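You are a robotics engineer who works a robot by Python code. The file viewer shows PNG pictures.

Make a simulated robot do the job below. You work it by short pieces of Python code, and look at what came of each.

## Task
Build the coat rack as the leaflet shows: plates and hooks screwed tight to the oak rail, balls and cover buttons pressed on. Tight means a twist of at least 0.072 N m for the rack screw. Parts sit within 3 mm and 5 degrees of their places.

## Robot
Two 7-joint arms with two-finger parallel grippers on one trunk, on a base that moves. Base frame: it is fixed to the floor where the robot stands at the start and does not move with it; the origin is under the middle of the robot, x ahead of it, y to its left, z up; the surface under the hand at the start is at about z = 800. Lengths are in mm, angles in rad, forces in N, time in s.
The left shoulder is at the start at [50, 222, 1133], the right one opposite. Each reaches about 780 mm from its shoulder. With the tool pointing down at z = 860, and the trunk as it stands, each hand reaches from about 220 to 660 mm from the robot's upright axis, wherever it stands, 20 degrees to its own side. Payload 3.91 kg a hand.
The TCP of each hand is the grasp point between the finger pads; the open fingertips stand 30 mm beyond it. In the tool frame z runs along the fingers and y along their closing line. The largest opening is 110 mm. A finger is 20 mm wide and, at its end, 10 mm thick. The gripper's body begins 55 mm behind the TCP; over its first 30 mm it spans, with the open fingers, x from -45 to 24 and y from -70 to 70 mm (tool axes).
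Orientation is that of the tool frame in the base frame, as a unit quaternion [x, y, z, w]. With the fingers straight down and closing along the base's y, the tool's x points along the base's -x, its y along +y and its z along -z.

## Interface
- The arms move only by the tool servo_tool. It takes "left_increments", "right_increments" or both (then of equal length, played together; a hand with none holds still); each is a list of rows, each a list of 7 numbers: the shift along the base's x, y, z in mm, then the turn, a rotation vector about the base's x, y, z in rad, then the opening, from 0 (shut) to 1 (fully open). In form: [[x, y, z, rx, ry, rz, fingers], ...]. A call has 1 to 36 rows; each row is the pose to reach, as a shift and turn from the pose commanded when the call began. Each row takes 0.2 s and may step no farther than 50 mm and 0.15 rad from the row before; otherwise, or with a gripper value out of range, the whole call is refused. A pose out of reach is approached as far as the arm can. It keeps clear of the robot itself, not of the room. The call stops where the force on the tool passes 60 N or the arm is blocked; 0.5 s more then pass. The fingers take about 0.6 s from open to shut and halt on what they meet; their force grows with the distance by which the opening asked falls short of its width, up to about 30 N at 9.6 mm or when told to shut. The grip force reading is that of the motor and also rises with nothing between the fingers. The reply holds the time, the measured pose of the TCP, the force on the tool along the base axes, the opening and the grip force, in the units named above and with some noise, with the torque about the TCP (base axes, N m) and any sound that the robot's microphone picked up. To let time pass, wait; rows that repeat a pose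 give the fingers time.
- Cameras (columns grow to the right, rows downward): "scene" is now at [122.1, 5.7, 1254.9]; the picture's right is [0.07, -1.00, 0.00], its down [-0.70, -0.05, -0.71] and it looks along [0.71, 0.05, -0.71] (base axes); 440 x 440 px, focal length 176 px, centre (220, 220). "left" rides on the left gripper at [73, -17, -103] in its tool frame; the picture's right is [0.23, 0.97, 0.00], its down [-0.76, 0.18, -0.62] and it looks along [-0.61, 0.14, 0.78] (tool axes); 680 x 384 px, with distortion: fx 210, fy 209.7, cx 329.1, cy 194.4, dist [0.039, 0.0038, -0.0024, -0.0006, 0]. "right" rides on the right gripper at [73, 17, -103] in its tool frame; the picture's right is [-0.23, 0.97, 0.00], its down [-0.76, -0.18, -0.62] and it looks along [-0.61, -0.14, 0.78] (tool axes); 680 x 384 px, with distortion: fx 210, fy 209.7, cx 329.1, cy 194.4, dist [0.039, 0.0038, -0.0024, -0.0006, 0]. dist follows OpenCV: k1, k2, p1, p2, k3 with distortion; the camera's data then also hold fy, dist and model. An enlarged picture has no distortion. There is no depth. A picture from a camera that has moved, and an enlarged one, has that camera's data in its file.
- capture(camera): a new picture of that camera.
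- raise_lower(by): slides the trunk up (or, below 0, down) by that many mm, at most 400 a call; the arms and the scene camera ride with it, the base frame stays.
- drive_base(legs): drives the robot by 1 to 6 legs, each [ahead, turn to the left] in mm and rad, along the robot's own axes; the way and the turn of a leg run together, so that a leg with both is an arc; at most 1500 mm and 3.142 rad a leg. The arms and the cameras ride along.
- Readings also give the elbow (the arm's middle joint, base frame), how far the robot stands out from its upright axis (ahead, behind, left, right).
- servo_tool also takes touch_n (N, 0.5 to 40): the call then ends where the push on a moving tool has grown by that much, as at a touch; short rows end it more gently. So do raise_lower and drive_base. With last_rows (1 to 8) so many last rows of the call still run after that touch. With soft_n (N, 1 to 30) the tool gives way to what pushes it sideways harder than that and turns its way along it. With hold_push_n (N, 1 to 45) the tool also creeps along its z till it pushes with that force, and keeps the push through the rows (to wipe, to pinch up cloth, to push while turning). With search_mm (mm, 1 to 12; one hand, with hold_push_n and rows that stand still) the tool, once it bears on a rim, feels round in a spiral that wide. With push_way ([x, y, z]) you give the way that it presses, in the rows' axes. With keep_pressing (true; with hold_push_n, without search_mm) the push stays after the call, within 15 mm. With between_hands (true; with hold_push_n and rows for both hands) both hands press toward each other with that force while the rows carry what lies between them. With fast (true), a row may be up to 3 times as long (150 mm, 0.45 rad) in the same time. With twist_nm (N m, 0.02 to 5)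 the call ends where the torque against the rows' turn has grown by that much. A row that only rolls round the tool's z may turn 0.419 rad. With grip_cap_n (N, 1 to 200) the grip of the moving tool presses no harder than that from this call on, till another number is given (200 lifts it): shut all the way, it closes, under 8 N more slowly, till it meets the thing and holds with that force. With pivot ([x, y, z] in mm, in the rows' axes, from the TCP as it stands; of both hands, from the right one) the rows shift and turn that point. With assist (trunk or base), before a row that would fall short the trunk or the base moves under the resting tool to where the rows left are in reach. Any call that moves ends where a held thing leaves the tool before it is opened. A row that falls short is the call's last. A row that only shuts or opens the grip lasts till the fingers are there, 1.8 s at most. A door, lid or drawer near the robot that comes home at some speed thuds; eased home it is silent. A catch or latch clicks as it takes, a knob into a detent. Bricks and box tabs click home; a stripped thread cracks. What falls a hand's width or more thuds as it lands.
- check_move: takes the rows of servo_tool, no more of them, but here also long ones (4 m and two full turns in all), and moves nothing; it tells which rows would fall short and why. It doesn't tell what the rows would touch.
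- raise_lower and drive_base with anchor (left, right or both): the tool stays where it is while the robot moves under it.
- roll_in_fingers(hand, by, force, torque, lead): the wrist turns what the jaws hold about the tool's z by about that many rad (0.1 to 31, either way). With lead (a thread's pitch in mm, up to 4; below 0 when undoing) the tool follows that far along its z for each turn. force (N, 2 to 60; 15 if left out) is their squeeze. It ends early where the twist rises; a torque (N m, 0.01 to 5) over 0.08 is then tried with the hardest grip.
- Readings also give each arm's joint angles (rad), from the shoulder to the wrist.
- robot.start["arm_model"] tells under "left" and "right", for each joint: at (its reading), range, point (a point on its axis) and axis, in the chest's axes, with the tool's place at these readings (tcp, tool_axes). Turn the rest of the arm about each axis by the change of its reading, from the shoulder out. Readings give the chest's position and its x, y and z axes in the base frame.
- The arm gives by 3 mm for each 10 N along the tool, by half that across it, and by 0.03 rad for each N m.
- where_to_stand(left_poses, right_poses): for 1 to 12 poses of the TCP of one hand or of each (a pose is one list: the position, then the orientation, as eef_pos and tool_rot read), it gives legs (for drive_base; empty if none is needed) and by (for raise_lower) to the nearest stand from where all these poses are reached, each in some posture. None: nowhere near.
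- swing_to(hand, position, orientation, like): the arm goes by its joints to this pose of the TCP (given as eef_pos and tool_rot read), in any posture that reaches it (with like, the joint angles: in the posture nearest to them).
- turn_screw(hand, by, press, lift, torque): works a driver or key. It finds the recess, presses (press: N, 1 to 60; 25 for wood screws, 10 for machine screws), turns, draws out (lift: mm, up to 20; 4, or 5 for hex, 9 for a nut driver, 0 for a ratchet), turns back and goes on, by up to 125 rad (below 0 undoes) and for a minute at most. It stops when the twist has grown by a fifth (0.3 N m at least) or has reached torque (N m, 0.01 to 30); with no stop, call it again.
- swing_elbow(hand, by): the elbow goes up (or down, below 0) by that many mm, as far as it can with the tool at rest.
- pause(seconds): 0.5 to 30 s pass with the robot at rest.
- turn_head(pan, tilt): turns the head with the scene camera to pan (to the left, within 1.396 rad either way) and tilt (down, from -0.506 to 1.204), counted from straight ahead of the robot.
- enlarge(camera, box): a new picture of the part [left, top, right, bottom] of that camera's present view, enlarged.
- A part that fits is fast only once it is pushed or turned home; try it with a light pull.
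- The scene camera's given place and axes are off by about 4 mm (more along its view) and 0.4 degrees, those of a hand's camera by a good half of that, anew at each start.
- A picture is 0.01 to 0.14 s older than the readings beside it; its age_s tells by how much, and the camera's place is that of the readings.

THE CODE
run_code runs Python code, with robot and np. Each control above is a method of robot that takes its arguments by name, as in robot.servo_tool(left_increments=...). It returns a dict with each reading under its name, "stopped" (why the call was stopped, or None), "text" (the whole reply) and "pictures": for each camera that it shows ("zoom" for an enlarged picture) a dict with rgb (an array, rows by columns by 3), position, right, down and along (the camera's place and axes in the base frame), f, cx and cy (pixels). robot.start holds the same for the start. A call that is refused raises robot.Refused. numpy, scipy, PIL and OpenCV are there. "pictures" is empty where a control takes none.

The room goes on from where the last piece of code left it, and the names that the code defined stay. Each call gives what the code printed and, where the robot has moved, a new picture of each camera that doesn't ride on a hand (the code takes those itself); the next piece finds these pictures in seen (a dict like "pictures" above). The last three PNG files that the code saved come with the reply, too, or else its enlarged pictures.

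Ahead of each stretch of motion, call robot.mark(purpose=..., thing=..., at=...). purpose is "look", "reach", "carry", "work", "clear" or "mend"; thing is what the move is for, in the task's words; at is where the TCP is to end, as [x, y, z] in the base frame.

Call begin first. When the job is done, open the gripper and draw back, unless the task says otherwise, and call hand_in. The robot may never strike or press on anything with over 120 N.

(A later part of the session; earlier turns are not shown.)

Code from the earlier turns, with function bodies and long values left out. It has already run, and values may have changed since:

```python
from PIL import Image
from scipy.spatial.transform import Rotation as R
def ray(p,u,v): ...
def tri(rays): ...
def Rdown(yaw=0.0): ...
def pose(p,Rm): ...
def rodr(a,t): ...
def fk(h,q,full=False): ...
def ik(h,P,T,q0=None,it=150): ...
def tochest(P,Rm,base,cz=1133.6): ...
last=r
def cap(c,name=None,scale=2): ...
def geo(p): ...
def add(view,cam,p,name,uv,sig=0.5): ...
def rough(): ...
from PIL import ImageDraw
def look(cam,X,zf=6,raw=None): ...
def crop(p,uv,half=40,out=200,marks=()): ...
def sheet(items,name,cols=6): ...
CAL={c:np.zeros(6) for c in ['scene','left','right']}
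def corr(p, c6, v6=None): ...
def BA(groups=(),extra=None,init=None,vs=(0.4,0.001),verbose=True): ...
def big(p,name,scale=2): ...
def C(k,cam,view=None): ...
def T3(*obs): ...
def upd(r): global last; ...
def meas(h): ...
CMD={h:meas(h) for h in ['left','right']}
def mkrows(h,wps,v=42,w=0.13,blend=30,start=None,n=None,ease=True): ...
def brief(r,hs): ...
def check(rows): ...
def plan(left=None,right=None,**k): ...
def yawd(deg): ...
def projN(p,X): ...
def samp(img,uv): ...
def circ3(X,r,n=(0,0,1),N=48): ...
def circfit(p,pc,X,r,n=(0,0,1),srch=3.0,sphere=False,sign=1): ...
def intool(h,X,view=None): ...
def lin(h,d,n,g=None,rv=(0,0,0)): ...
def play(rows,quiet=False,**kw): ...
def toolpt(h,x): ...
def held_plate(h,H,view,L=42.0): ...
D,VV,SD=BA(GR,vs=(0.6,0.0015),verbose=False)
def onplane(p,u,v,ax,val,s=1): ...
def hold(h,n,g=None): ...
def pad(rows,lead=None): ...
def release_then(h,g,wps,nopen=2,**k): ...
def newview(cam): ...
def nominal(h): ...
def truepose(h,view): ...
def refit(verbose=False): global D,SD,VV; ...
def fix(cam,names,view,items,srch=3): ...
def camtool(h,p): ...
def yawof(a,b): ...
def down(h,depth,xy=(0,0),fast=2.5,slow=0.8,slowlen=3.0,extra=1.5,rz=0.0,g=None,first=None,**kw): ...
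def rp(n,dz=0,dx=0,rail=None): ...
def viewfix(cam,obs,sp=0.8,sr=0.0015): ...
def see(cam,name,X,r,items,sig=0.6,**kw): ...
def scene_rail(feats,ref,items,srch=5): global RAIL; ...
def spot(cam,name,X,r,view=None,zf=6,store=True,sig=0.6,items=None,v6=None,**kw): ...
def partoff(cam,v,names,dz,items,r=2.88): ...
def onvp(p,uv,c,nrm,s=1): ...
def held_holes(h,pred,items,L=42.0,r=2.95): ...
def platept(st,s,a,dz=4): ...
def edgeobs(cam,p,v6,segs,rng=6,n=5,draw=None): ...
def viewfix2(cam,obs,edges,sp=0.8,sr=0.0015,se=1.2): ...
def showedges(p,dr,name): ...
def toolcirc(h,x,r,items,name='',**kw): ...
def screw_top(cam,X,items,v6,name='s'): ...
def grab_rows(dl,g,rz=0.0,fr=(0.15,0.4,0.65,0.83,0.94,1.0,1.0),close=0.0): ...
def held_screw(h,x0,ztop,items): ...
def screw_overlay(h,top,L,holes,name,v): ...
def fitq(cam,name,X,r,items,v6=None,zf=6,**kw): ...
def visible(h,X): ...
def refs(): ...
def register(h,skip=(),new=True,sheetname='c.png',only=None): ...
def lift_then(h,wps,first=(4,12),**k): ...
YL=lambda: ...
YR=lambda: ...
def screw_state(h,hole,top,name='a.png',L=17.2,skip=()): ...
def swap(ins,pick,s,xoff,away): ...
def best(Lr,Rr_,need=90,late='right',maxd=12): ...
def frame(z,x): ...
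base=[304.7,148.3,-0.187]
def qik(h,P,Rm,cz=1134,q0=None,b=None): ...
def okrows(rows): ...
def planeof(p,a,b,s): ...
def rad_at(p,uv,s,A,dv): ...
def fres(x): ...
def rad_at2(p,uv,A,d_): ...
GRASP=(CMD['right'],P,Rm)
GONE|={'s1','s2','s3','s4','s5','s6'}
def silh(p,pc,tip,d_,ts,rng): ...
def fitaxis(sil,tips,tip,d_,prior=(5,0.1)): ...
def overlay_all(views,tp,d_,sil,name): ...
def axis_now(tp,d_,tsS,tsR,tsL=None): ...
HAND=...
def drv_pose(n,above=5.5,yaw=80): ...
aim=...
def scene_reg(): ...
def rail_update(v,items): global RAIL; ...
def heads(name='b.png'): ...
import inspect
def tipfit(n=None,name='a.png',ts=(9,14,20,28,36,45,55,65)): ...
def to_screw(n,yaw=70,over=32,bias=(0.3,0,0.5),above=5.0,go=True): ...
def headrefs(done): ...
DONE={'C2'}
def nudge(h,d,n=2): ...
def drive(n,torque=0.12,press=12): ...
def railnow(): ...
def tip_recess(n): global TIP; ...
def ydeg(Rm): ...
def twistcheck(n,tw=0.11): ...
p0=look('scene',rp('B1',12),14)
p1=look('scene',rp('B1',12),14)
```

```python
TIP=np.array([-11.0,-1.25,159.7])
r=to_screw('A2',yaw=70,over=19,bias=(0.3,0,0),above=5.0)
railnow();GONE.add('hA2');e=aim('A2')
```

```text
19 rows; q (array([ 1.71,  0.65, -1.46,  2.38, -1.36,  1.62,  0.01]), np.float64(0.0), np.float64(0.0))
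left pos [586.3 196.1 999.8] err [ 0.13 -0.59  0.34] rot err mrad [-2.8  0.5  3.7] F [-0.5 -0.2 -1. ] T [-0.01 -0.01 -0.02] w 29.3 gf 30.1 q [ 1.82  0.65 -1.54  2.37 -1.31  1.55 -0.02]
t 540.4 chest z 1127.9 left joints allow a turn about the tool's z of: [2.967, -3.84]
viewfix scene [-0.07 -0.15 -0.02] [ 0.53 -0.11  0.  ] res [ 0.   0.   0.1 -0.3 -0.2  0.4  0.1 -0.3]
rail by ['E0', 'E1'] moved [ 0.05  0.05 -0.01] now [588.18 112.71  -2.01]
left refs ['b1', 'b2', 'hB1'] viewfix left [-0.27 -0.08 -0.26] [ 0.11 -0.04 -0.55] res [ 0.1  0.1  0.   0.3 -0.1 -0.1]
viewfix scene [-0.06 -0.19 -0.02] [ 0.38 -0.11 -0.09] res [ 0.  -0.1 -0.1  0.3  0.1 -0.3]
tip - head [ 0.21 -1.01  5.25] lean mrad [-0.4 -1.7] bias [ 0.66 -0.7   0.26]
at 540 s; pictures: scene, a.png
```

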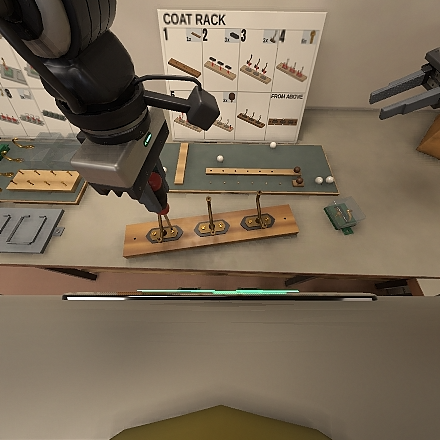

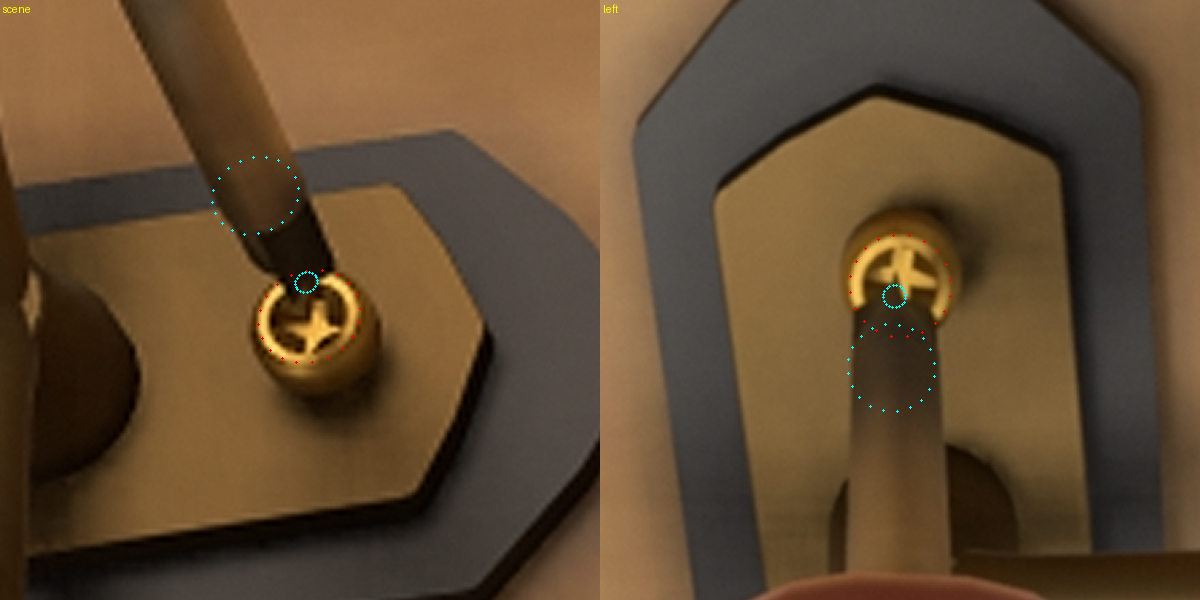

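```python
r=drive('A2')
o=heads()
headrefs(DONE);tp_,dd_,PL_,RL_=tipfit('A2',ts=(9,14,20,28,36,45,55),name='c.png')
```

```text
clock: 593.9
left_eef_pos: [590.7, 208.7, 995.9]
left_tool_rot: [0.493, 0.869, 0.02, -0.029]
left_wrist_force: [-0.8, -0.2, -1.0]
left_wrist_torque: [-0.02, -0.01, 0.01]
left_gripper_width: 29.3
left_gripper_force: 29.8
left_joint angles: [1.573, 0.641, -1.323, 2.339, -1.344, 1.798, -2.262]
 stops so far: 1
turned: 8.255
total turned {'C2': 25.17, 'C1': 23.701999999999998, 'B2': 25.569, 'B1': 25.133, 'A2': 8.255}
viewfix scene [-0.12 -0.15  0.06] [ 0.47 -0.23 -0.19] res [ 0.1  0.1  0.  -0.3 -0.2  0.4  0.  -0.3]
rail by ['E0', 'E1'] moved [-0.04 -0.09 -0.01] now [588.15 112.62  -2.02]
head top above hook {'A1': (7.28, 0.17, 1.0), 'A2': (5.92, 0.14, 1.0), 'B1': (3.94, 0.03, 1.0), 'B2': (3.99, 0.05, 1.0), 'C1': (4.08, 0.1, 1.0), 'C2': (4.2, 0.1, 1.0)}
left refs ['E0', 'b1', 'b2', 'hA1', 'hB1', 'hB2', 'hC1'] viewfix left [ 0.07 -0.35  0.11] [ 0.43 -0.08 -1.46] res [-0.1 -0.3 -0.2 -0.4 -0.3 -0.7 -0.   0.2  0.5  0.3  0.2 -0.1 -0.4  0.2]
viewfix scene [-0.12 -0.15  0.07] [ 0.47 -0.23 -0.17] res [ 0.1  0.1  0.1 -0.3 -0.2  0.4  0.  -0.3]
axis res [ -0.5  -0.3  -0.4   0.6   0.9   0.9  -0.9  -0.6  -0.    0.1   0.3   0.5   1.1 -10.3]
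axis res [-0.2 -0.   0.4 -0.2  0.1  0.1 -0.  -0.2  0.1 -0.1  0.2  0.2 -0.6  0.2]
tip in L [-11.97  -1.34 159.88] dir [  66.19    6.23 -997.79] world lean [  1.4   -3.23 999.99]
tip - screw xy [-0.02  1.    8.56]
at 594 s; pictures: scene, b.png, c.png
```

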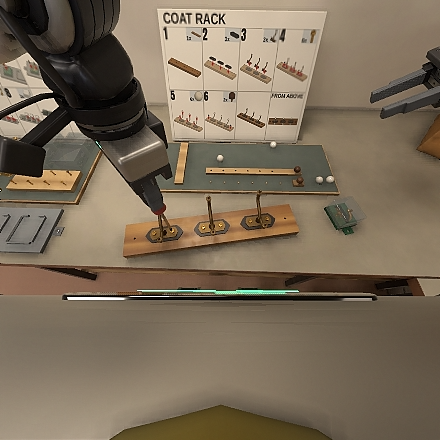

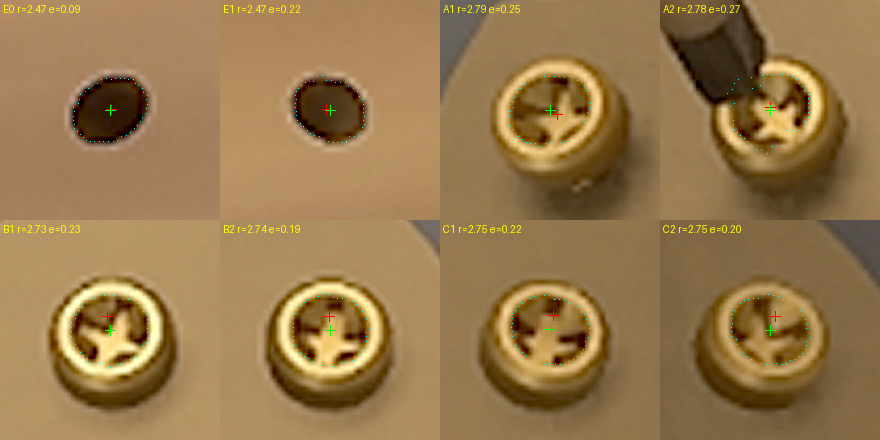

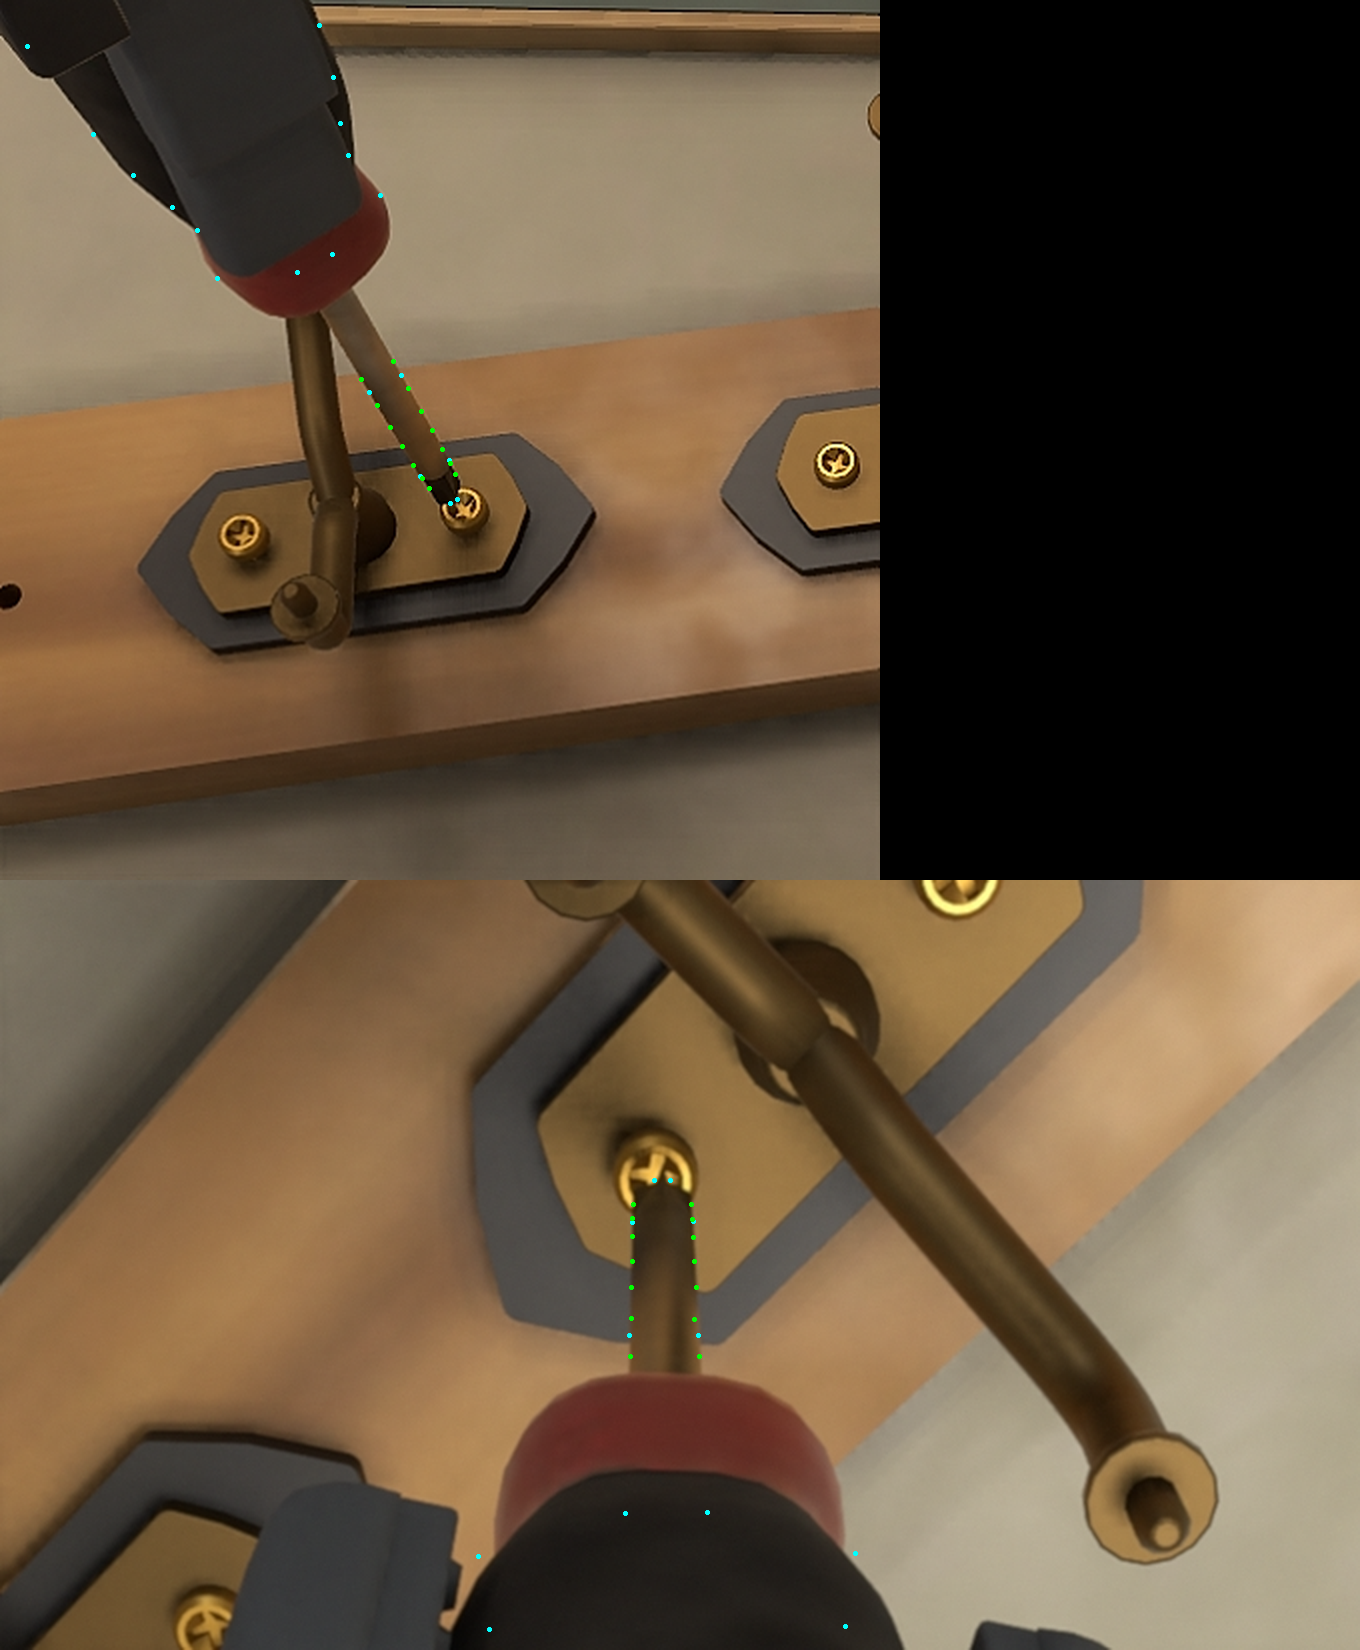

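```python
TIP=np.array([-11.9,-1.3,159.7])
r=drive('A2')
o=heads()
```

```text
clock: 644.5
left_eef_pos: [592.2, 206.1, 987.7]
left_tool_rot: [-0.457, 0.888, -0.017, -0.043]
left_wrist_force: [-0.3, 0.0, 0.8]
left_wrist_torque: [-0.09, -0.02, 0.01]
left_gripper_width: 29.3
left_gripper_force: 29.9
left_joint angles: [1.634, 0.756, -1.384, 2.372, -1.33, 1.616, -0.367]
 stops so far: 1
turned: 15.638
stopped: the twist has grown
total turned {'C2': 25.17, 'C1': 23.701999999999998, 'B2': 25.569, 'B1': 25.133, 'A2': 23.893}
viewfix scene [-0.07 -0.14  0.28] [ 0.48 -0.24 -0.15] res [ 0.1  0.2  0.2 -0.   0.1 -0.4 -0.3  0.3 -0.1 -0.1]
rail by ['E0', 'E1'] moved [ 0.07 -0.01  0.  ] now [588.22 112.6   -2.01]
head top above hook {'A1': (7.25, 0.12, 1.0), 'A2': (4.02, 0.08, 1.0), 'B1': (3.87, 0.0, 1.0), 'B2': (3.8, 0.02, 1.0), 'C1': (3.88, 0.1, 1.0), 'C2': (3.98, 0.12, 1.0)}
at 645 s; pictures: scene, b.png
```

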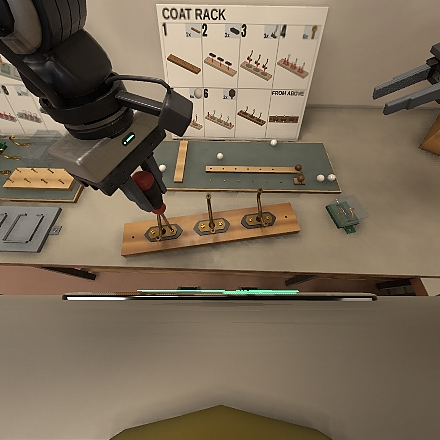

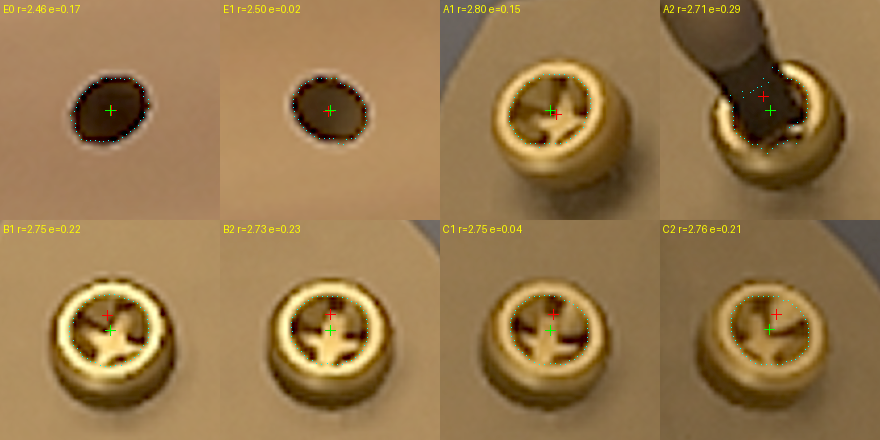

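```python
GONE.discard('hA2');tip_recess('A2')
twistcheck('A2')
print(last['chest position'],last['trunk travel left (down, up)'] if 'trunk travel left (down, up)' in last else '')
def leanR(yaw,tip):
    R0=yawd(yaw);v=R0.apply(tip)/np.linalg.norm(tip);ax=np.cross(v,[0,0,-1]);return R.from_rotvec(ax/np.linalg.norm(ax)*np.arcsin(np.linalg.norm(ax)))*R0
for cz in (1120,1080,1040):
    q=np.array(last['left_joint angles']);out=[]
    for y in (60,100,140,180,210,140,60,20,-20,-60):
        Rm=leanR(y,np.array([-16,-1.5,159.5]));P=rp('A1',8+4)-Rm.apply([-16,-1.5,159.5])
        q,ep,er=qik('left',P,Rm,cz=cz,q0=q);out.append((y,round(float(q[3]),2),float(ep)))
    print(cz,out)
v=scene_reg();p=look('scene',rp('Bp'),2.2);pc=corr(p,CAL['scene'],VV[v])
im=Image.fromarray(np.asarray(p['rgb']).astype(np.uint8)).resize((1320,1320),Image.LANCZOS);d=ImageDraw.Draw(im);s=1320/p['rgb'].shape[1]
for dx in (-45,-40,-35,35,40,45):
    for q in projN(pc,[rp(t,0,dx) for t in (-180,-60,60,180)])*s:d.ellipse([*(q-2),*(q+2)],fill='cyan' if abs(dx)==40 else 'red')
im.crop((0,350,1320,950)).save('a.png')
```

```text
viewfix scene [-0.07 -0.15  0.28] [ 0.48 -0.22 -0.16] res [ 0.1  0.2  0.1 -0.1  0.1 -0.4 -0.3  0.2 -0.1 -0.1]
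rail by ['E0', 'E1'] moved [-0.01 -0.01 -0.  ] now [588.2  112.59  -2.01]
left refs ['b1', 'b2', 'b3', 'hB1'] viewfix left [ 0.66 -0.19  0.21] [0.4  0.21 0.74] res [ 0.1 -0.4  0.2 -0.2 -0.2 -0.2  0.1  0.2]
tip from recess [-13.96  -1.51 159.28] was [-11.9  -1.3 159.7] true-meas [-0.26  0.85  0.91]
left pos [590.  207.1 989.5] err [0. 0. 0.] rot err mrad [0. 0. 0.] F [-0.3  0.7  0.6] T [ 0.02 -0.04  0.03] w 29.3 gf 29.9 q [ 1.62  0.74 -1.38  2.36 -1.33  1.63 -0.49]
t 647.1 chest z 1118.8 left joints allow a turn about the tool's z of: [2.443, -4.189] | stopped in row 11 (left hand): the torque grew by the amount asked; the commanded pose is now the measured one
turned -0.129
[303.7, 147.2, 1118.8] [-362.0, 121.0]
1120 [(60, 2.45, 0.0), (100, 2.49, 0.3), (140, 2.49, 8.7), (180, 2.49, 7.7), (210, 2.49, 1.2), (140, 2.49, 8.7), (60, 2.45, 0.0), (20, 2.41, 0.0), (-20, 2.39, 0.0), (-60, 2.4, 0.0)]
1080 [(60, 2.4, 0.0), (100, 2.44, 0.0), (140, 2.47, 0.0), (180, 2.47, 0.0), (210, 2.45, 0.0), (140, 2.47, 0.0), (60, 2.4, 0.0), (20, 2.36, 0.0), (-20, 2.34, 0.0), (-60, 2.35, 0.0)]
1040 [(60, 2.33, 0.0), (100, 2.37, 0.0), (140, 2.4, 0.0), (180, 2.39, 0.0), (210, 2.37, 0.0), (140, 2.4, 0.0), (60, 2.33, 0.0), (20, 2.29, 0.0), (-20, 2.27, 0.0), (-60, 2.29, 0.0)]
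viewfix scene [-0.08 -0.2   0.19] [ 0.53 -0.27 -0.02] res [ 0.2  0.1  0.1 -0.3 -0.3  0.2  0.  -0.1]
at 647 s; pictures: scene, a.png
```

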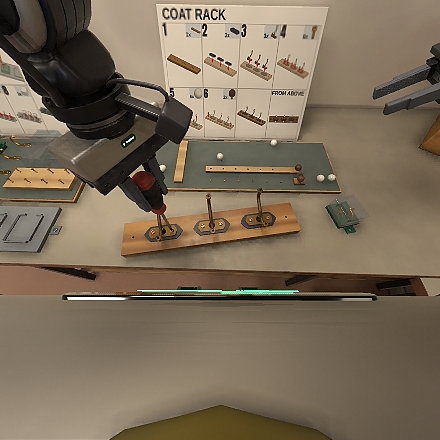

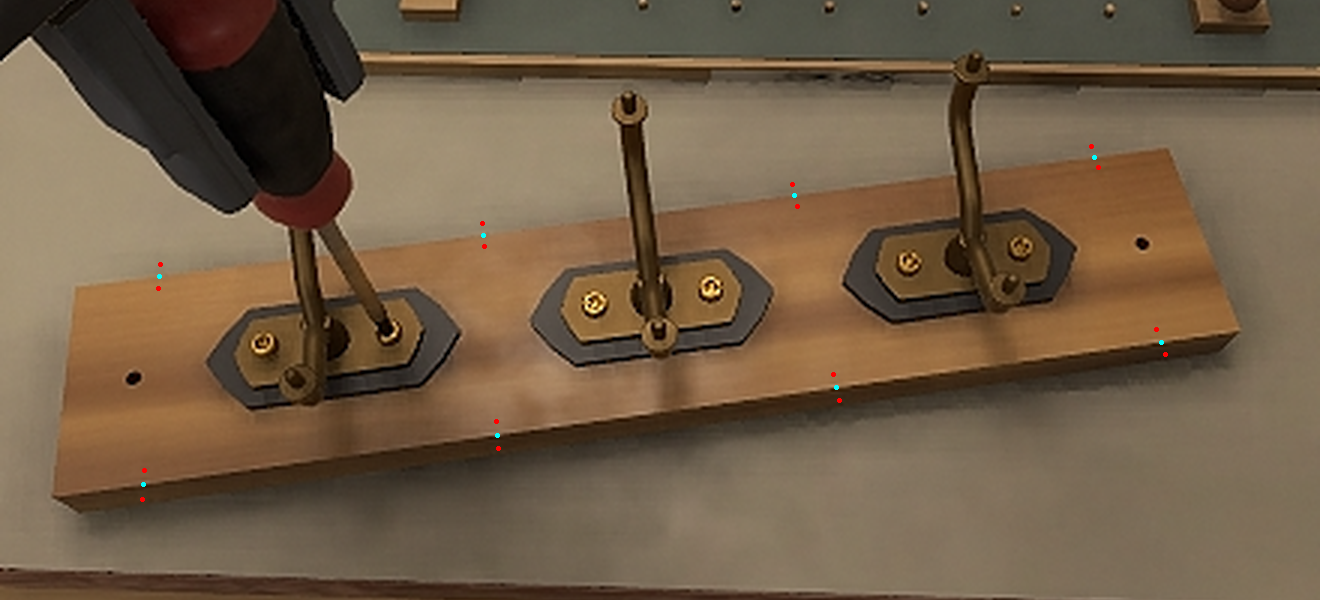

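```python
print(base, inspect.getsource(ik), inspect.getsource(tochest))
print({h:[j['range'] for j in robot.start['arm_model'][h]['joints']] if 'joints' in robot.start['arm_model'][h] else robot.start['arm_model'][h] for h in ('left','right')})
print({k:np.round(D[k],1) for k in D if k.startswith('b')})
print(GRASP, HAND)
```

```text
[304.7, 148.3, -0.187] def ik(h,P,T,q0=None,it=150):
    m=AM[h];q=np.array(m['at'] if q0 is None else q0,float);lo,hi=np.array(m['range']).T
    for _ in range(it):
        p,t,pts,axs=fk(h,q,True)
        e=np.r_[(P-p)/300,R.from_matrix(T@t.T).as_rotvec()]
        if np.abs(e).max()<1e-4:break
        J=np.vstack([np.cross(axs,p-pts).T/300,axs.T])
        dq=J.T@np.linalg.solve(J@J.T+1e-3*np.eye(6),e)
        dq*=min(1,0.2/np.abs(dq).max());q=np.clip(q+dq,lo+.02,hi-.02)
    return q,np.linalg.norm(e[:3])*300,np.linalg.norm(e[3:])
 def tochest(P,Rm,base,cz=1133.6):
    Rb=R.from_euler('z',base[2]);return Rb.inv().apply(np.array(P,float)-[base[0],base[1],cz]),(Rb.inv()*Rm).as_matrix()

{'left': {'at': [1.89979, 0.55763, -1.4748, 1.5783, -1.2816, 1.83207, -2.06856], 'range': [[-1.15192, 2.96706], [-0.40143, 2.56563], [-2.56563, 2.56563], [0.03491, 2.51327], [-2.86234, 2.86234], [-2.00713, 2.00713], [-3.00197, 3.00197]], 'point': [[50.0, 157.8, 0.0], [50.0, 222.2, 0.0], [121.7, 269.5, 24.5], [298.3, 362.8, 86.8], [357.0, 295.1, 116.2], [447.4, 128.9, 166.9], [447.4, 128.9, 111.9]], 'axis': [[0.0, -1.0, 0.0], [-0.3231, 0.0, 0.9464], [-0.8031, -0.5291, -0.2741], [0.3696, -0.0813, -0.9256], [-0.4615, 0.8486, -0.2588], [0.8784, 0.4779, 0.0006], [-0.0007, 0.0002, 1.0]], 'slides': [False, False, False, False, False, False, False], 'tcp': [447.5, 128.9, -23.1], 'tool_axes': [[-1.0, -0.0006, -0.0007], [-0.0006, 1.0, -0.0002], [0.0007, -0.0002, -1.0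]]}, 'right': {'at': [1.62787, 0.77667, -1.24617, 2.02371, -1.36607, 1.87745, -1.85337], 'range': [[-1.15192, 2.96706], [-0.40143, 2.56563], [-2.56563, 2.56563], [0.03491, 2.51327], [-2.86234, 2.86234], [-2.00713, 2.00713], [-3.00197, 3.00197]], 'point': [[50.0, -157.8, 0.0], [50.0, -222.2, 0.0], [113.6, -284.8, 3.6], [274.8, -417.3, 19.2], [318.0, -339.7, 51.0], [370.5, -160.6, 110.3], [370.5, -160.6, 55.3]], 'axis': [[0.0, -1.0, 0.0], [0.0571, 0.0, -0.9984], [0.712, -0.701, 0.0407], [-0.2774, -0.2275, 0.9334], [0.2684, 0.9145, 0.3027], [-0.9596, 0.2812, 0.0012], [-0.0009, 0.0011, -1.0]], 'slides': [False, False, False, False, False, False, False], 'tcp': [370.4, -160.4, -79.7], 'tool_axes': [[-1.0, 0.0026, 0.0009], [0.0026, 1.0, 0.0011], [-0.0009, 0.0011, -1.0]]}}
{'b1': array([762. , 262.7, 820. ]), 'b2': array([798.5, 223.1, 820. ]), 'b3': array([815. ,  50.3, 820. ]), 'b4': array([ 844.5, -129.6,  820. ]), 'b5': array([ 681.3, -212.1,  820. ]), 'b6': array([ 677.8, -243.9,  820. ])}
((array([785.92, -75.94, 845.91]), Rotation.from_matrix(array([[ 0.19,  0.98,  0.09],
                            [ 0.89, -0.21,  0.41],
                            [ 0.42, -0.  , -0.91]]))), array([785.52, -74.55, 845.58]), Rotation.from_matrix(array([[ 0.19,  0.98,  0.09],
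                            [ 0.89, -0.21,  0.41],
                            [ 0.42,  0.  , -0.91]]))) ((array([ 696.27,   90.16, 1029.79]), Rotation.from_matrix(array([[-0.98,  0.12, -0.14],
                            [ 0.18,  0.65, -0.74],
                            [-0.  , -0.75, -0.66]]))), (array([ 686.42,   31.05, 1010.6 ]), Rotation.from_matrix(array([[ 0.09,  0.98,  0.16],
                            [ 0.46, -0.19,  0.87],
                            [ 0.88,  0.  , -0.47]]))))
at 647 s; pictures: none, as the robot has not moved
```

```python
QL=np.array([1.75,0.5,-1.5,2.2,-1.35,1.55,0.3]);QR=np.array([1.63,0.6,-1.3,1.9,-1.35,1.7,0.0])
def feas(h,P,Rm,b=None,cz=1133):
    q,ep,er=qik(h,np.array(P,float),Rm,cz=cz,q0=QL if h=='left' else QR,b=b)
    return f"{ep:4.0f}|q2 {q[1]:5.2f} q4 {q[3]:4.2f} q7 {q[6]:5.2f}"
def pin(k,kind):return rp(k+'p',8+(61.2 if kind=='t' else 35.2),40 if kind=='t' else -30)
T=[('left','A1',rp('A1',8+4)-leanR(140,np.array([-16,-1.5,159.5])).apply([-16,-1.5,159.5]),leanR(140,np.array([-16,-1.5,159.5])))]
for n in ('b1','b2','b3'):T.append(('left',n,D[n]+[0,0,23.5],yawd(20)))
for n in ('b3','b4','b5','b6'):T.append(('right',n,D[n]+[0,0,23.5],yawd(-20)))
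for k,kind in ('At','As','Bt','Bs'):T.append(('left',k+kind,pin(k,kind)+[0,0,32],yawd(20)))
for k,kind in ('Bt','Bs','Ct','Cs'):T.append(('right',k+kind,pin(k,kind)+[0,0,32],yawd(-20)))
T+=[('left','btn2',[683,-151,858],yawd(20)),('left','btn1',[722,-159,858],yawd(20)),('left','E0',rp('E0',33),yawd(20)),('right','E0',rp('E0',33),yawd(-20)),('right','E1',rp('E1',33),yawd(-20)),('right','drv',*GRASP[0])]
fw=np.array([np.cos(base[2]),np.sin(base[2]),0])
for h,n,P,Rm in T:
    print(h[0],n.ljust(5),'  '.join(feas(h,P,Rm,list(np.array(base)+fw*o),cz) for o,cz in [(0,1120),(0,1060),(0,1200),(-40,1120)]))
```

```text
l A1       9|q2  0.94 q4 2.49 q7  1.08     0|q2  0.92 q4 2.44 q7  1.04    19|q2  0.94 q4 2.49 q7  1.11     0|q2  0.92 q4 2.38 q7  0.96
l b1       0|q2  0.83 q4 1.83 q7 -1.58     0|q2  0.85 q4 1.87 q7 -1.58     0|q2  0.76 q4 1.71 q7 -1.59     0|q2  0.74 q4 1.65 q7 -1.69
l b2       0|q2  0.65 q4 1.61 q7 -1.63     0|q2  0.68 q4 1.65 q7 -1.63     0|q2  0.59 q4 1.50 q7 -1.65     0|q2  0.57 q4 1.41 q7 -1.75
l b3       0|q2  0.07 q4 1.05 q7 -1.62     0|q2  0.09 q4 1.10 q7 -1.60     0|q2  0.01 q4 0.89 q7 -1.69     0|q2 -0.06 q4 0.71 q7 -1.83
r b3       0|q2  0.09 q4 1.06 q7 -2.00     0|q2  0.10 q4 1.10 q7 -1.98     0|q2  0.02 q4 0.90 q7 -2.07     0|q2 -0.05 q4 0.72 q7 -2.20
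r b4       0|q2  0.37 q4 0.93 q7 -2.41     0|q2  0.39 q4 0.98 q7 -2.39     0|q2  0.28 q4 0.75 q7 -2.49     0|q2  0.13 q4 0.43 q7 -2.67
r b5       0|q2  1.02 q4 1.77 q7 -2.22     0|q2  1.04 q4 1.81 q7 -2.22     0|q2  0.96 q4 1.65 q7 -2.24     0|q2  0.91 q4 1.58 q7 -2.31
r b6       0|q2  1.08 q4 1.73 q7 -2.32     0|q2  1.10 q4 1.77 q7 -2.31     0|q2  1.01 q4 1.61 q7 -2.33     0|q2  0.96 q4 1.54 q7 -2.40
l At       0|q2  0.81 q4 2.32 q7 -1.09     0|q2  0.80 q4 2.30 q7 -1.09     0|q2  0.78 q4 2.26 q7 -1.09     0|q2  0.78 q4 2.17 q7 -1.22
l As      12|q2  0.75 q4 2.49 q7 -0.82    13|q2  0.76 q4 2.49 q7 -0.82     0|q2  0.72 q4 2.43 q7 -0.81     0|q2  0.77 q4 2.40 q7 -0.97
l Bt       0|q2  0.37 q4 2.05 q7 -0.93     0|q2  0.37 q4 2.03 q7 -0.94     0|q2  0.35 q4 2.00 q7 -0.93     0|q2  0.37 q4 1.90 q7 -1.07
l Bs       0|q2  0.29 q4 2.22 q7 -0.66     0|q2  0.29 q4 2.23 q7 -0.67     0|q2  0.26 q4 2.15 q7 -0.67     0|q2  0.32 q4 2.11 q7 -0.81
r Bt       0|q2  0.21 q4 1.92 q7 -1.27     0|q2  0.19 q4 1.90 q7 -1.26     0|q2  0.21 q4 1.87 q7 -1.30     0|q2  0.21 q4 1.78 q7 -1.41
r Bs       0|q2  0.20 q4 2.15 q7 -1.03     0|q2  0.19 q4 2.15 q7 -1.02     0|q2  0.20 q4 2.07 q7 -1.07     0|q2  0.23 q4 2.04 q7 -1.18
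r Ct       0|q2  0.60 q4 2.12 q7 -1.47     0|q2  0.59 q4 2.11 q7 -1.46     0|q2  0.60 q4 2.07 q7 -1.50     0|q2  0.58 q4 1.97 q7 -1.60
r Cs       0|q2  0.66 q4 2.37 q7 -1.27     0|q2  0.64 q4 2.38 q7 -1.25     0|q2  0.65 q4 2.29 q7 -1.31     0|q2  0.66 q4 2.24 q7 -1.41
l btn2   129|q2 -0.38 q4 0.54 q7 -1.46   117|q2 -0.38 q4 0.58 q7 -1.44   148|q2 -0.38 q4 0.36 q7 -1.55   203|q2 -0.38 q4 0.42 q7 -1.56
l btn1   204|q2 -0.38 q4 0.42 q7 -1.56   187|q2 -0.38 q4 0.40 q7 -1.58   252|q2 -0.38 q4 0.05 q7 -1.79   217|q2 -0.38 q4 0.32 q7 -1.64
l E0       3|q2  1.10 q4 2.49 q7 -1.17    18|q2  1.13 q4 2.49 q7 -1.19     0|q2  1.02 q4 2.36 q7 -1.13     0|q2  1.06 q4 2.36 q7 -1.27
r E0      17|q2 -0.38 q4 1.38 q7 -1.19    20|q2 -0.38 q4 1.41 q7 -1.15    13|q2 -0.38 q4 1.26 q7 -1.31    12|q2 -0.38 q4 1.26 q7 -1.31
r E1       0|q2  0.91 q4 2.28 q7 -1.60     0|q2  0.91 q4 2.32 q7 -1.58     0|q2  0.87 q4 2.16 q7 -1.61     0|q2  0.86 q4 2.13 q7 -1.70
r drv      0|q2  0.65 q4 1.40 q7 -0.89     0|q2  0.67 q4 1.45 q7 -0.83     0|q2  0.59 q4 1.26 q7 -1.01     0|q2  0.53 q4 1.15 q7 -1.02
at 647 s; pictures: none, as the robot has not moved
```

```python
T2=[t for t in T if not (t[0]=='left' and t[1].startswith('btn'))]+[('left','hand',*HAND[0]),('right','hand',*HAND[1]),('right','btn1',[722,-159,858],yawd(-20))]
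opts=[(-20,0.10),(-20,0.15),(-15,0.187),(-30,0.12)]
for h,n,P,Rm in T2:
    print(h[0],n.ljust(5),'  '.join(feas(h,P,Rm,list(np.array(base)+fw*o+[0,0,a]),1120) for o,a in opts))
print(last['text'][last['text'].index('stands out'):][:60])
```

```text
l A1       0|q2  0.81 q4 2.37 q7  0.96     0|q2  0.74 q4 2.33 q7  0.93     0|q2  0.70 q4 2.32 q7  0.92     0|q2  0.77 q4 2.32 q7  0.92
l b1       0|q2  0.63 q4 1.63 q7 -1.69     0|q2  0.55 q4 1.58 q7 -1.72     0|q2  0.51 q4 1.56 q7 -1.73     0|q2  0.58 q4 1.56 q7 -1.73
l b2       0|q2  0.45 q4 1.39 q7 -1.76     0|q2  0.37 q4 1.32 q7 -1.79     0|q2  0.32 q4 1.30 q7 -1.80     0|q2  0.39 q4 1.30 q7 -1.80
l b3       0|q2 -0.19 q4 0.66 q7 -1.85     0|q2 -0.31 q4 0.49 q7 -1.94     1|q2 -0.38 q4 0.42 q7 -1.98     0|q2 -0.31 q4 0.44 q7 -1.97
r b3       0|q2  0.21 q4 1.09 q7 -1.99     0|q2  0.30 q4 1.17 q7 -1.95     0|q2  0.37 q4 1.25 q7 -1.90     0|q2  0.22 q4 1.05 q7 -2.02
r b4       0|q2  0.48 q4 0.95 q7 -2.41     0|q2  0.58 q4 1.04 q7 -2.37     0|q2  0.67 q4 1.14 q7 -2.33     0|q2  0.48 q4 0.90 q7 -2.44
r b5       0|q2  1.14 q4 1.78 q7 -2.23     0|q2  1.22 q4 1.82 q7 -2.22     0|q2  1.30 q4 1.87 q7 -2.21     0|q2  1.14 q4 1.75 q7 -2.25
r b6       0|q2  1.19 q4 1.73 q7 -2.33     0|q2  1.28 q4 1.78 q7 -2.32     0|q2  1.35 q4 1.83 q7 -2.31     0|q2  1.20 q4 1.71 q7 -2.35
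l At       0|q2  0.66 q4 2.15 q7 -1.21     0|q2  0.60 q4 2.11 q7 -1.24     0|q2  0.56 q4 2.10 q7 -1.25     0|q2  0.63 q4 2.10 q7 -1.25
l As       0|q2  0.65 q4 2.39 q7 -0.96     0|q2  0.59 q4 2.34 q7 -1.00     0|q2  0.55 q4 2.33 q7 -1.01     0|q2  0.63 q4 2.33 q7 -1.01
l Bt       0|q2  0.25 q4 1.89 q7 -1.07     0|q2  0.19 q4 1.84 q7 -1.11     0|q2  0.15 q4 1.83 q7 -1.12     0|q2  0.23 q4 1.83 q7 -1.12
l Bs       0|q2  0.21 q4 2.09 q7 -0.82     0|q2  0.16 q4 2.05 q7 -0.86     0|q2  0.12 q4 2.04 q7 -0.87     0|q2  0.19 q4 2.04 q7 -0.87
r Bt       0|q2  0.33 q4 1.94 q7 -1.27     0|q2  0.39 q4 1.99 q7 -1.23     0|q2  0.43 q4 2.04 q7 -1.19     0|q2  0.35 q4 1.93 q7 -1.29
r Bs       0|q2  0.32 q4 2.17 q7 -1.03     0|q2  0.37 q4 2.21 q7 -0.99     0|q2  0.40 q4 2.25 q7 -0.94     0|q2  0.35 q4 2.16 q7 -1.05
r Ct       0|q2  0.73 q4 2.14 q7 -1.48     0|q2  0.80 q4 2.19 q7 -1.45     0|q2  0.85 q4 2.24 q7 -1.42     0|q2  0.75 q4 2.12 q7 -1.50
r Cs       0|q2  0.78 q4 2.39 q7 -1.28     0|q2  0.84 q4 2.43 q7 -1.25     0|q2  0.89 q4 2.48 q7 -1.21     0|q2  0.81 q4 2.38 q7 -1.30
l E0       0|q2  0.94 q4 2.35 q7 -1.27     0|q2  0.87 q4 2.31 q7 -1.29     0|q2  0.83 q4 2.30 q7 -1.30     0|q2  0.90 q4 2.30 q7 -1.30
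r E0       0|q2 -0.31 q4 1.41 q7 -1.15     0|q2 -0.25 q4 1.46 q7 -1.10     0|q2 -0.22 q4 1.50 q7 -1.06     0|q2 -0.28 q4 1.40 q7 -1.16
r E1       0|q2  1.03 q4 2.30 q7 -1.61     0|q2  1.11 q4 2.34 q7 -1.59     0|q2  1.17 q4 2.38 q7 -1.56     0|q2  1.05 q4 2.28 q7 -1.63
r drv      0|q2  0.77 q4 1.41 q7 -0.90     0|q2  0.85 q4 1.47 q7 -0.88     0|q2  0.93 q4 1.54 q7 -0.85     0|q2  0.77 q4 1.38 q7 -0.92
l hand     0|q2  0.57 q4 1.80 q7 -2.10     0|q2  0.50 q4 1.75 q7 -2.13     0|q2  0.45 q4 1.73 q7 -2.13     0|q2  0.52 q4 1.73 q7 -2.14
r hand     0|q2  1.00 q4 2.02 q7 -0.73     0|q2  1.09 q4 2.06 q7 -0.73     0|q2  1.18 q4 2.12 q7 -0.74     0|q2  1.02 q4 2.00 q7 -0.75
r btn1     0|q2  0.94 q4 1.68 q7 -2.14     0|q2  1.02 q4 1.73 q7 -2.12     0|q2  1.09 q4 1.79 q7 -2.10     0|q2  0.95 q4 1.65 q7 -2.16
stands out: [510.0, 293.0, 472.0, 553.0]
chest position: [30
at 647 s; pictures: none, as the robot has not moved
```

```python
TIP=np.array([-13.9,-1.5,159.4])
r=to_screw('A1',yaw=130,over=30,bias=(0.3,-0.3,0),above=16.0)
if not r['stopped']:
    robot.mark(purpose="reach",thing="rack screw",at=[float(x) for x in CMD['left'][0]])
    r=upd(robot.drive_base(legs=[[-25,0.11]],anchor='left'));print(r['text'])
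    print('left moved',meas('left')[0]-CMD['left'][0])
    for h in ('left','right'):CMD[h]=meas(h)
    base=list(last['robot x, y, heading']) if 'robot x, y, heading' in last else base;print(base)
```

```text
14 rows; q (array([ 1.76,  0.84, -1.47,  2.41, -1.31,  1.64,  0.9 ]), np.float64(0.0), np.float64(0.0))
left pos [ 601.8  235.3 1008.3] err [ 1.33 -1.9  -1.86] rot err mrad [-2.5 -5.4 -3.6] F [ 0.1 -0.1 -1. ] T [ 0.04 -0.02  0.  ] w 29.3 gf 30.1 q [ 1.8   0.83 -1.46  2.39 -1.26  1.65  0.89]
t 650.2 chest z 1118.8 left joints allow a turn about the tool's z of: [3.84, -2.618]
clock: 652.2
left_eef_pos: [603.0, 236.5, 1010.2]
left_tool_rot: [0.907, -0.421, -0.001, -0.001]
left_wrist_force: [0.0, -0.7, -0.5]
left_wrist_torque: [-0.06, 0.0, 0.02]
left_gripper_width: 29.3
left_gripper_force: 29.6
left_joint angles: [1.784, 0.682, -1.491, 2.203, -1.309, 1.646, 0.744]
left_elbow: [594.1, 523.3, 1174.0]
right_eef_pos: [707.5, -205.9, 1029.1]
right_tool_rot: [0.627, 0.584, 0.378, -0.35]
right_wrist_force: [0.8, 0.6, 0.3]
right_wrist_torque: [0.01, 0.02, -0.02]
right_gripper_width: 40.1
right_gripper_force: 0.1
right_joint angles: [1.002, 1.145, -0.742, 1.326, -0.787, 1.634, -1.347]
right_elbow: [413.3, -349.2, 1059.2]
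trunk travel left (down, up): [-362.0, 120.0]
robot x, y, heading: [279.9, 151.4, -0.075]
stands out: [511.0, 293.0, 454.0, 554.0]
chest position: [279.6, 152.3, 1120.8]
chest axes: [[0.9972, -0.0754, 0.0], [0.0754, 0.9972, 0.0001], [0.0, -0.0001, 1.0]]
head pan, tilt: [0.002, 1.1]
stops so far: 1
left moved [ 2.53 -0.7   0.04]
[279.9, 151.4, -0.075]
at 652 s; pictures: scene
```

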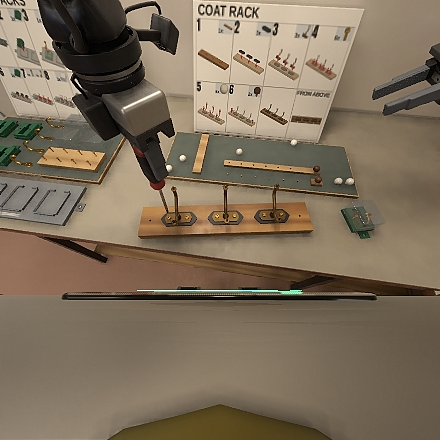

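```python
railnow();GONE.add('hA1');e=aim('A1')
```

```text
viewfix scene [-0.   -0.09  0.13] [ 0.47 -0.04 -0.12] res [ 0.1 -0.1 -0.1  0.2  0.2  0.1  0.1 -0.5 -0.2  0.4 -0.  -0.2]
rail by ['E0', 'E1'] moved [ 0.02 -0.04 -0.  ] now [588.22 112.55  -2.02]
left refs ['E0', 'hA2', 'hB1', 'hB2'] viewfix left [-0.09  1.25 -0.29] [-0.75 -0.62  0.8 ] res [-0.4 -0.   0.   0.1  0.3 -0.1  0.1  0.2]
viewfix scene [ 0.02 -0.18  0.13] [ 0.26 -0.08 -0.09] res [ 0.1 -0.1 -0.1  0.1  0.2 -0.  -0.2  0.3  0.1 -0.3]
tip - head [ 2.86 -1.21 15.25] lean mrad [-0.7  0.9] bias [ 0.79 -0.98 -0.81]
at 652 s; pictures: a.png
```

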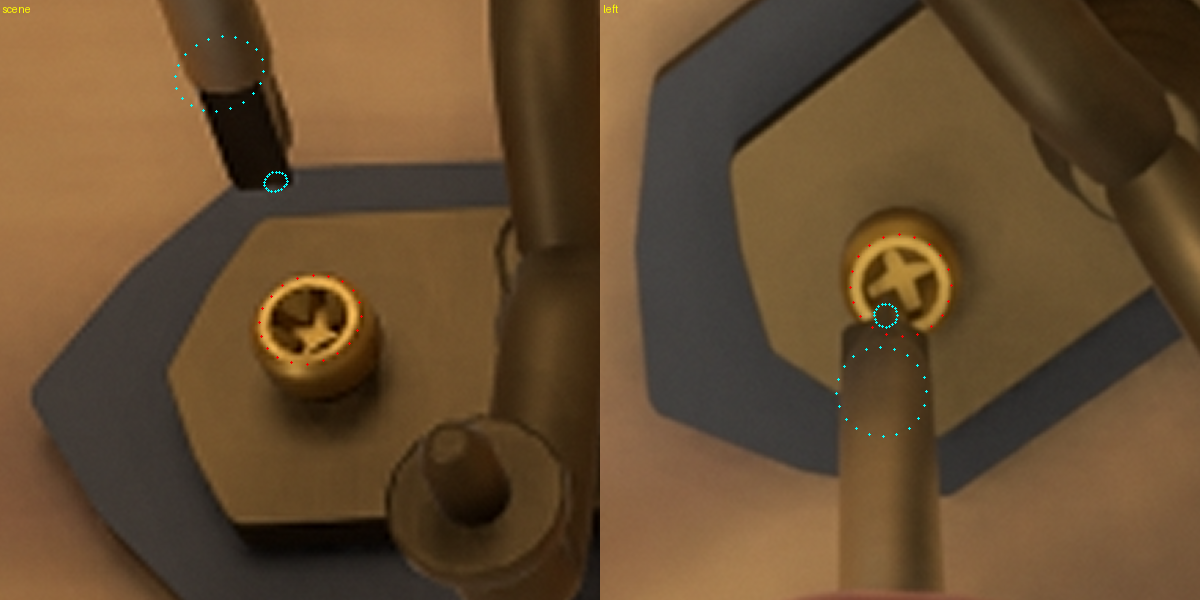

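```python
d=np.array([-2.7,0.9,-10.3])
robot.mark(purpose="reach",thing="rack screw",at=[float(x) for x in CMD['left'][0]+d])
r=nudge('left',d,3)
e=aim('A1')
```

```text
left pos [602.1 236.5 998.8] err [ 1.8 -0.9 -1.1] rot err mrad [-0.8 -1.8 -0. ] F [ 1.1  0.  -1.4] T [-0.02  0.02 -0.03] w 29.3 gf 30.5 q [ 1.76  0.69 -1.51  2.22 -1.34  1.63  0.75]
t 653.1 chest z 1120.8 left joints allow a turn about the tool's z of: [3.665, -2.269]
left refs ['E0', 'hA2', 'hB1', 'hB2'] viewfix left [-0.42  0.4   0.41] [-0.4  -0.95  0.6 ] res [-0.3 -0.2  0.3 -0.  -0.2  0.2  0.1  0.1]
viewfix scene [ 0.03 -0.15  0.11] [ 0.22 -0.03 -0.06] res [ 0.1 -0.1 -0.1  0.1  0.1 -0.1 -0.1  0.3  0.  -0.3]
tip - head [0.58 0.39 4.43] lean mrad [-0.5  0.5] bias [ 1.18 -0.21 -1.32]
at 653 s; pictures: scene, a.png
```

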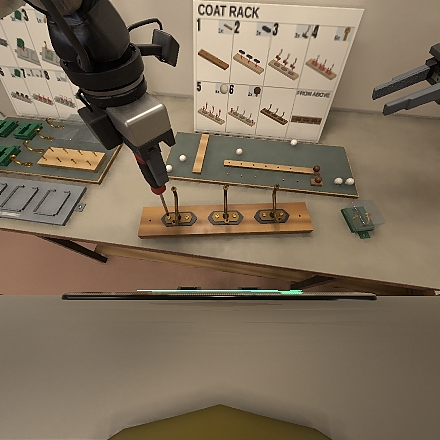

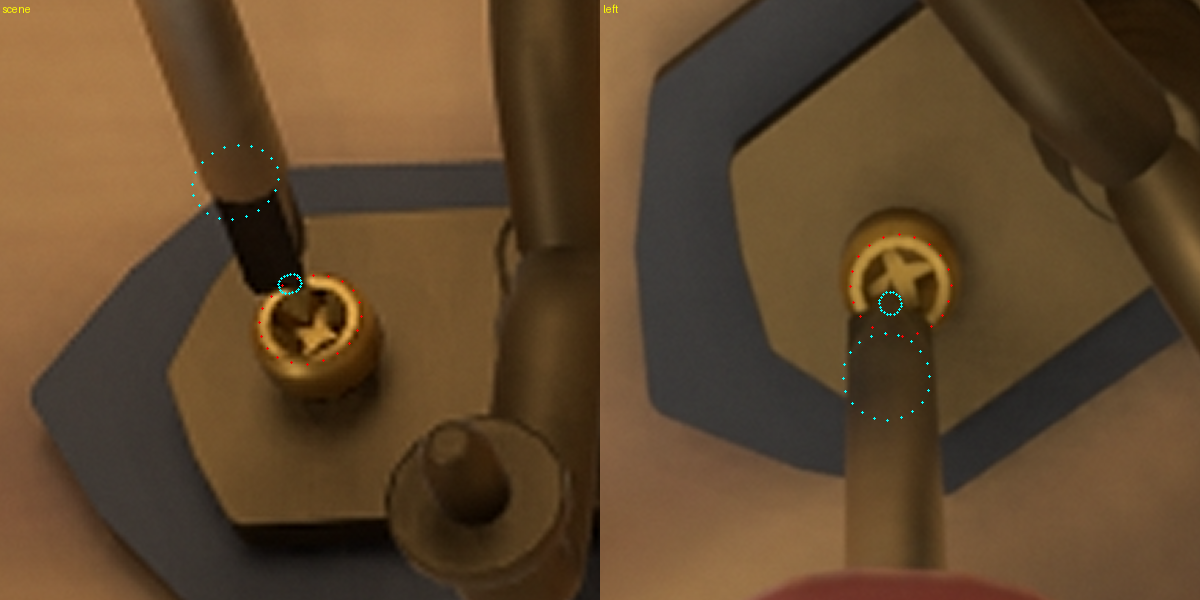

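```python
r=drive('A1')
o=heads()
headrefs(DONE);tp_,dd_,PL_,RL_=tipfit('A1',ts=(9,14,20,28,36,45),name='c.png')
```

```text
clock: 709.9
left_eef_pos: [592.6, 249.2, 994.8]
left_tool_rot: [0.324, 0.945, 0.019, -0.044]
left_wrist_force: [-0.1, 0.1, -0.4]
left_wrist_torque: [0.0, 0.0, 0.01]
left_gripper_width: 29.3
left_gripper_force: 29.9
left_joint angles: [1.553, 0.667, -1.306, 2.213, -1.349, 1.841, -2.149]
 stops so far: 1
turned: 13.055
total turned {'C2': 25.17, 'C1': 23.701999999999998, 'B2': 25.569, 'B1': 25.133, 'A2': 23.893, 'A1': 13.055}
viewfix scene [ 0.06 -0.05  0.17] [ 0.42  0.08 -0.1 ] res [ 0.2  0.  -0.2  0.1  0.2  0.1  0.1 -0.5 -0.2  0.3 -0.1 -0.2]
rail by ['E0', 'E1'] moved [ 0.04  0.   -0.01] now [588.26 112.55  -2.02]
head top above hook {'A1': (5.5, 0.21, 1.0), 'A2': (3.96, 0.14, 1.0), 'B1': (3.88, 0.03, 1.0), 'B2': (3.88, 0.02, 1.0), 'C1': (3.9, 0.04, 1.0), 'C2': (4.0, 0.1, 1.0)}
left refs ['E0', 'hA2', 'hB1', 'hB2', 'hC1'] viewfix left [ 0.03  0.15 -0.73] [-0.12 -0.54 -0.21] res [ 0.  -0.2 -0.   0.2  0.1  0.1  0.3 -0.  -0.5  0.1]
viewfix scene [ 0.05 -0.06  0.17] [ 0.41  0.08 -0.11] res [ 0.2 -0.  -0.2  0.1  0.2  0.1  0.1 -0.5 -0.2  0.4 -0.  -0.1]
axis res [-0.5  0.3 -0.1 -0.3 -0.   1.  -0.2  0.2  0.3 -0.1 -0.3  0.1]
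axis res [ 0.1 -0.  -0.2 -0.1  0.3  0.   0.1 -0.1 -0.   0.1  0.2 -0.3]
tip in L [-15.03  -1.63 159.71] dir [  76.97   11.4  -996.97] world lean [ 17.41  -6.98 999.82]
tip - screw xy [-0.67  1.05  7.51]
at 710 s; pictures: scene, b.png, c.png
```

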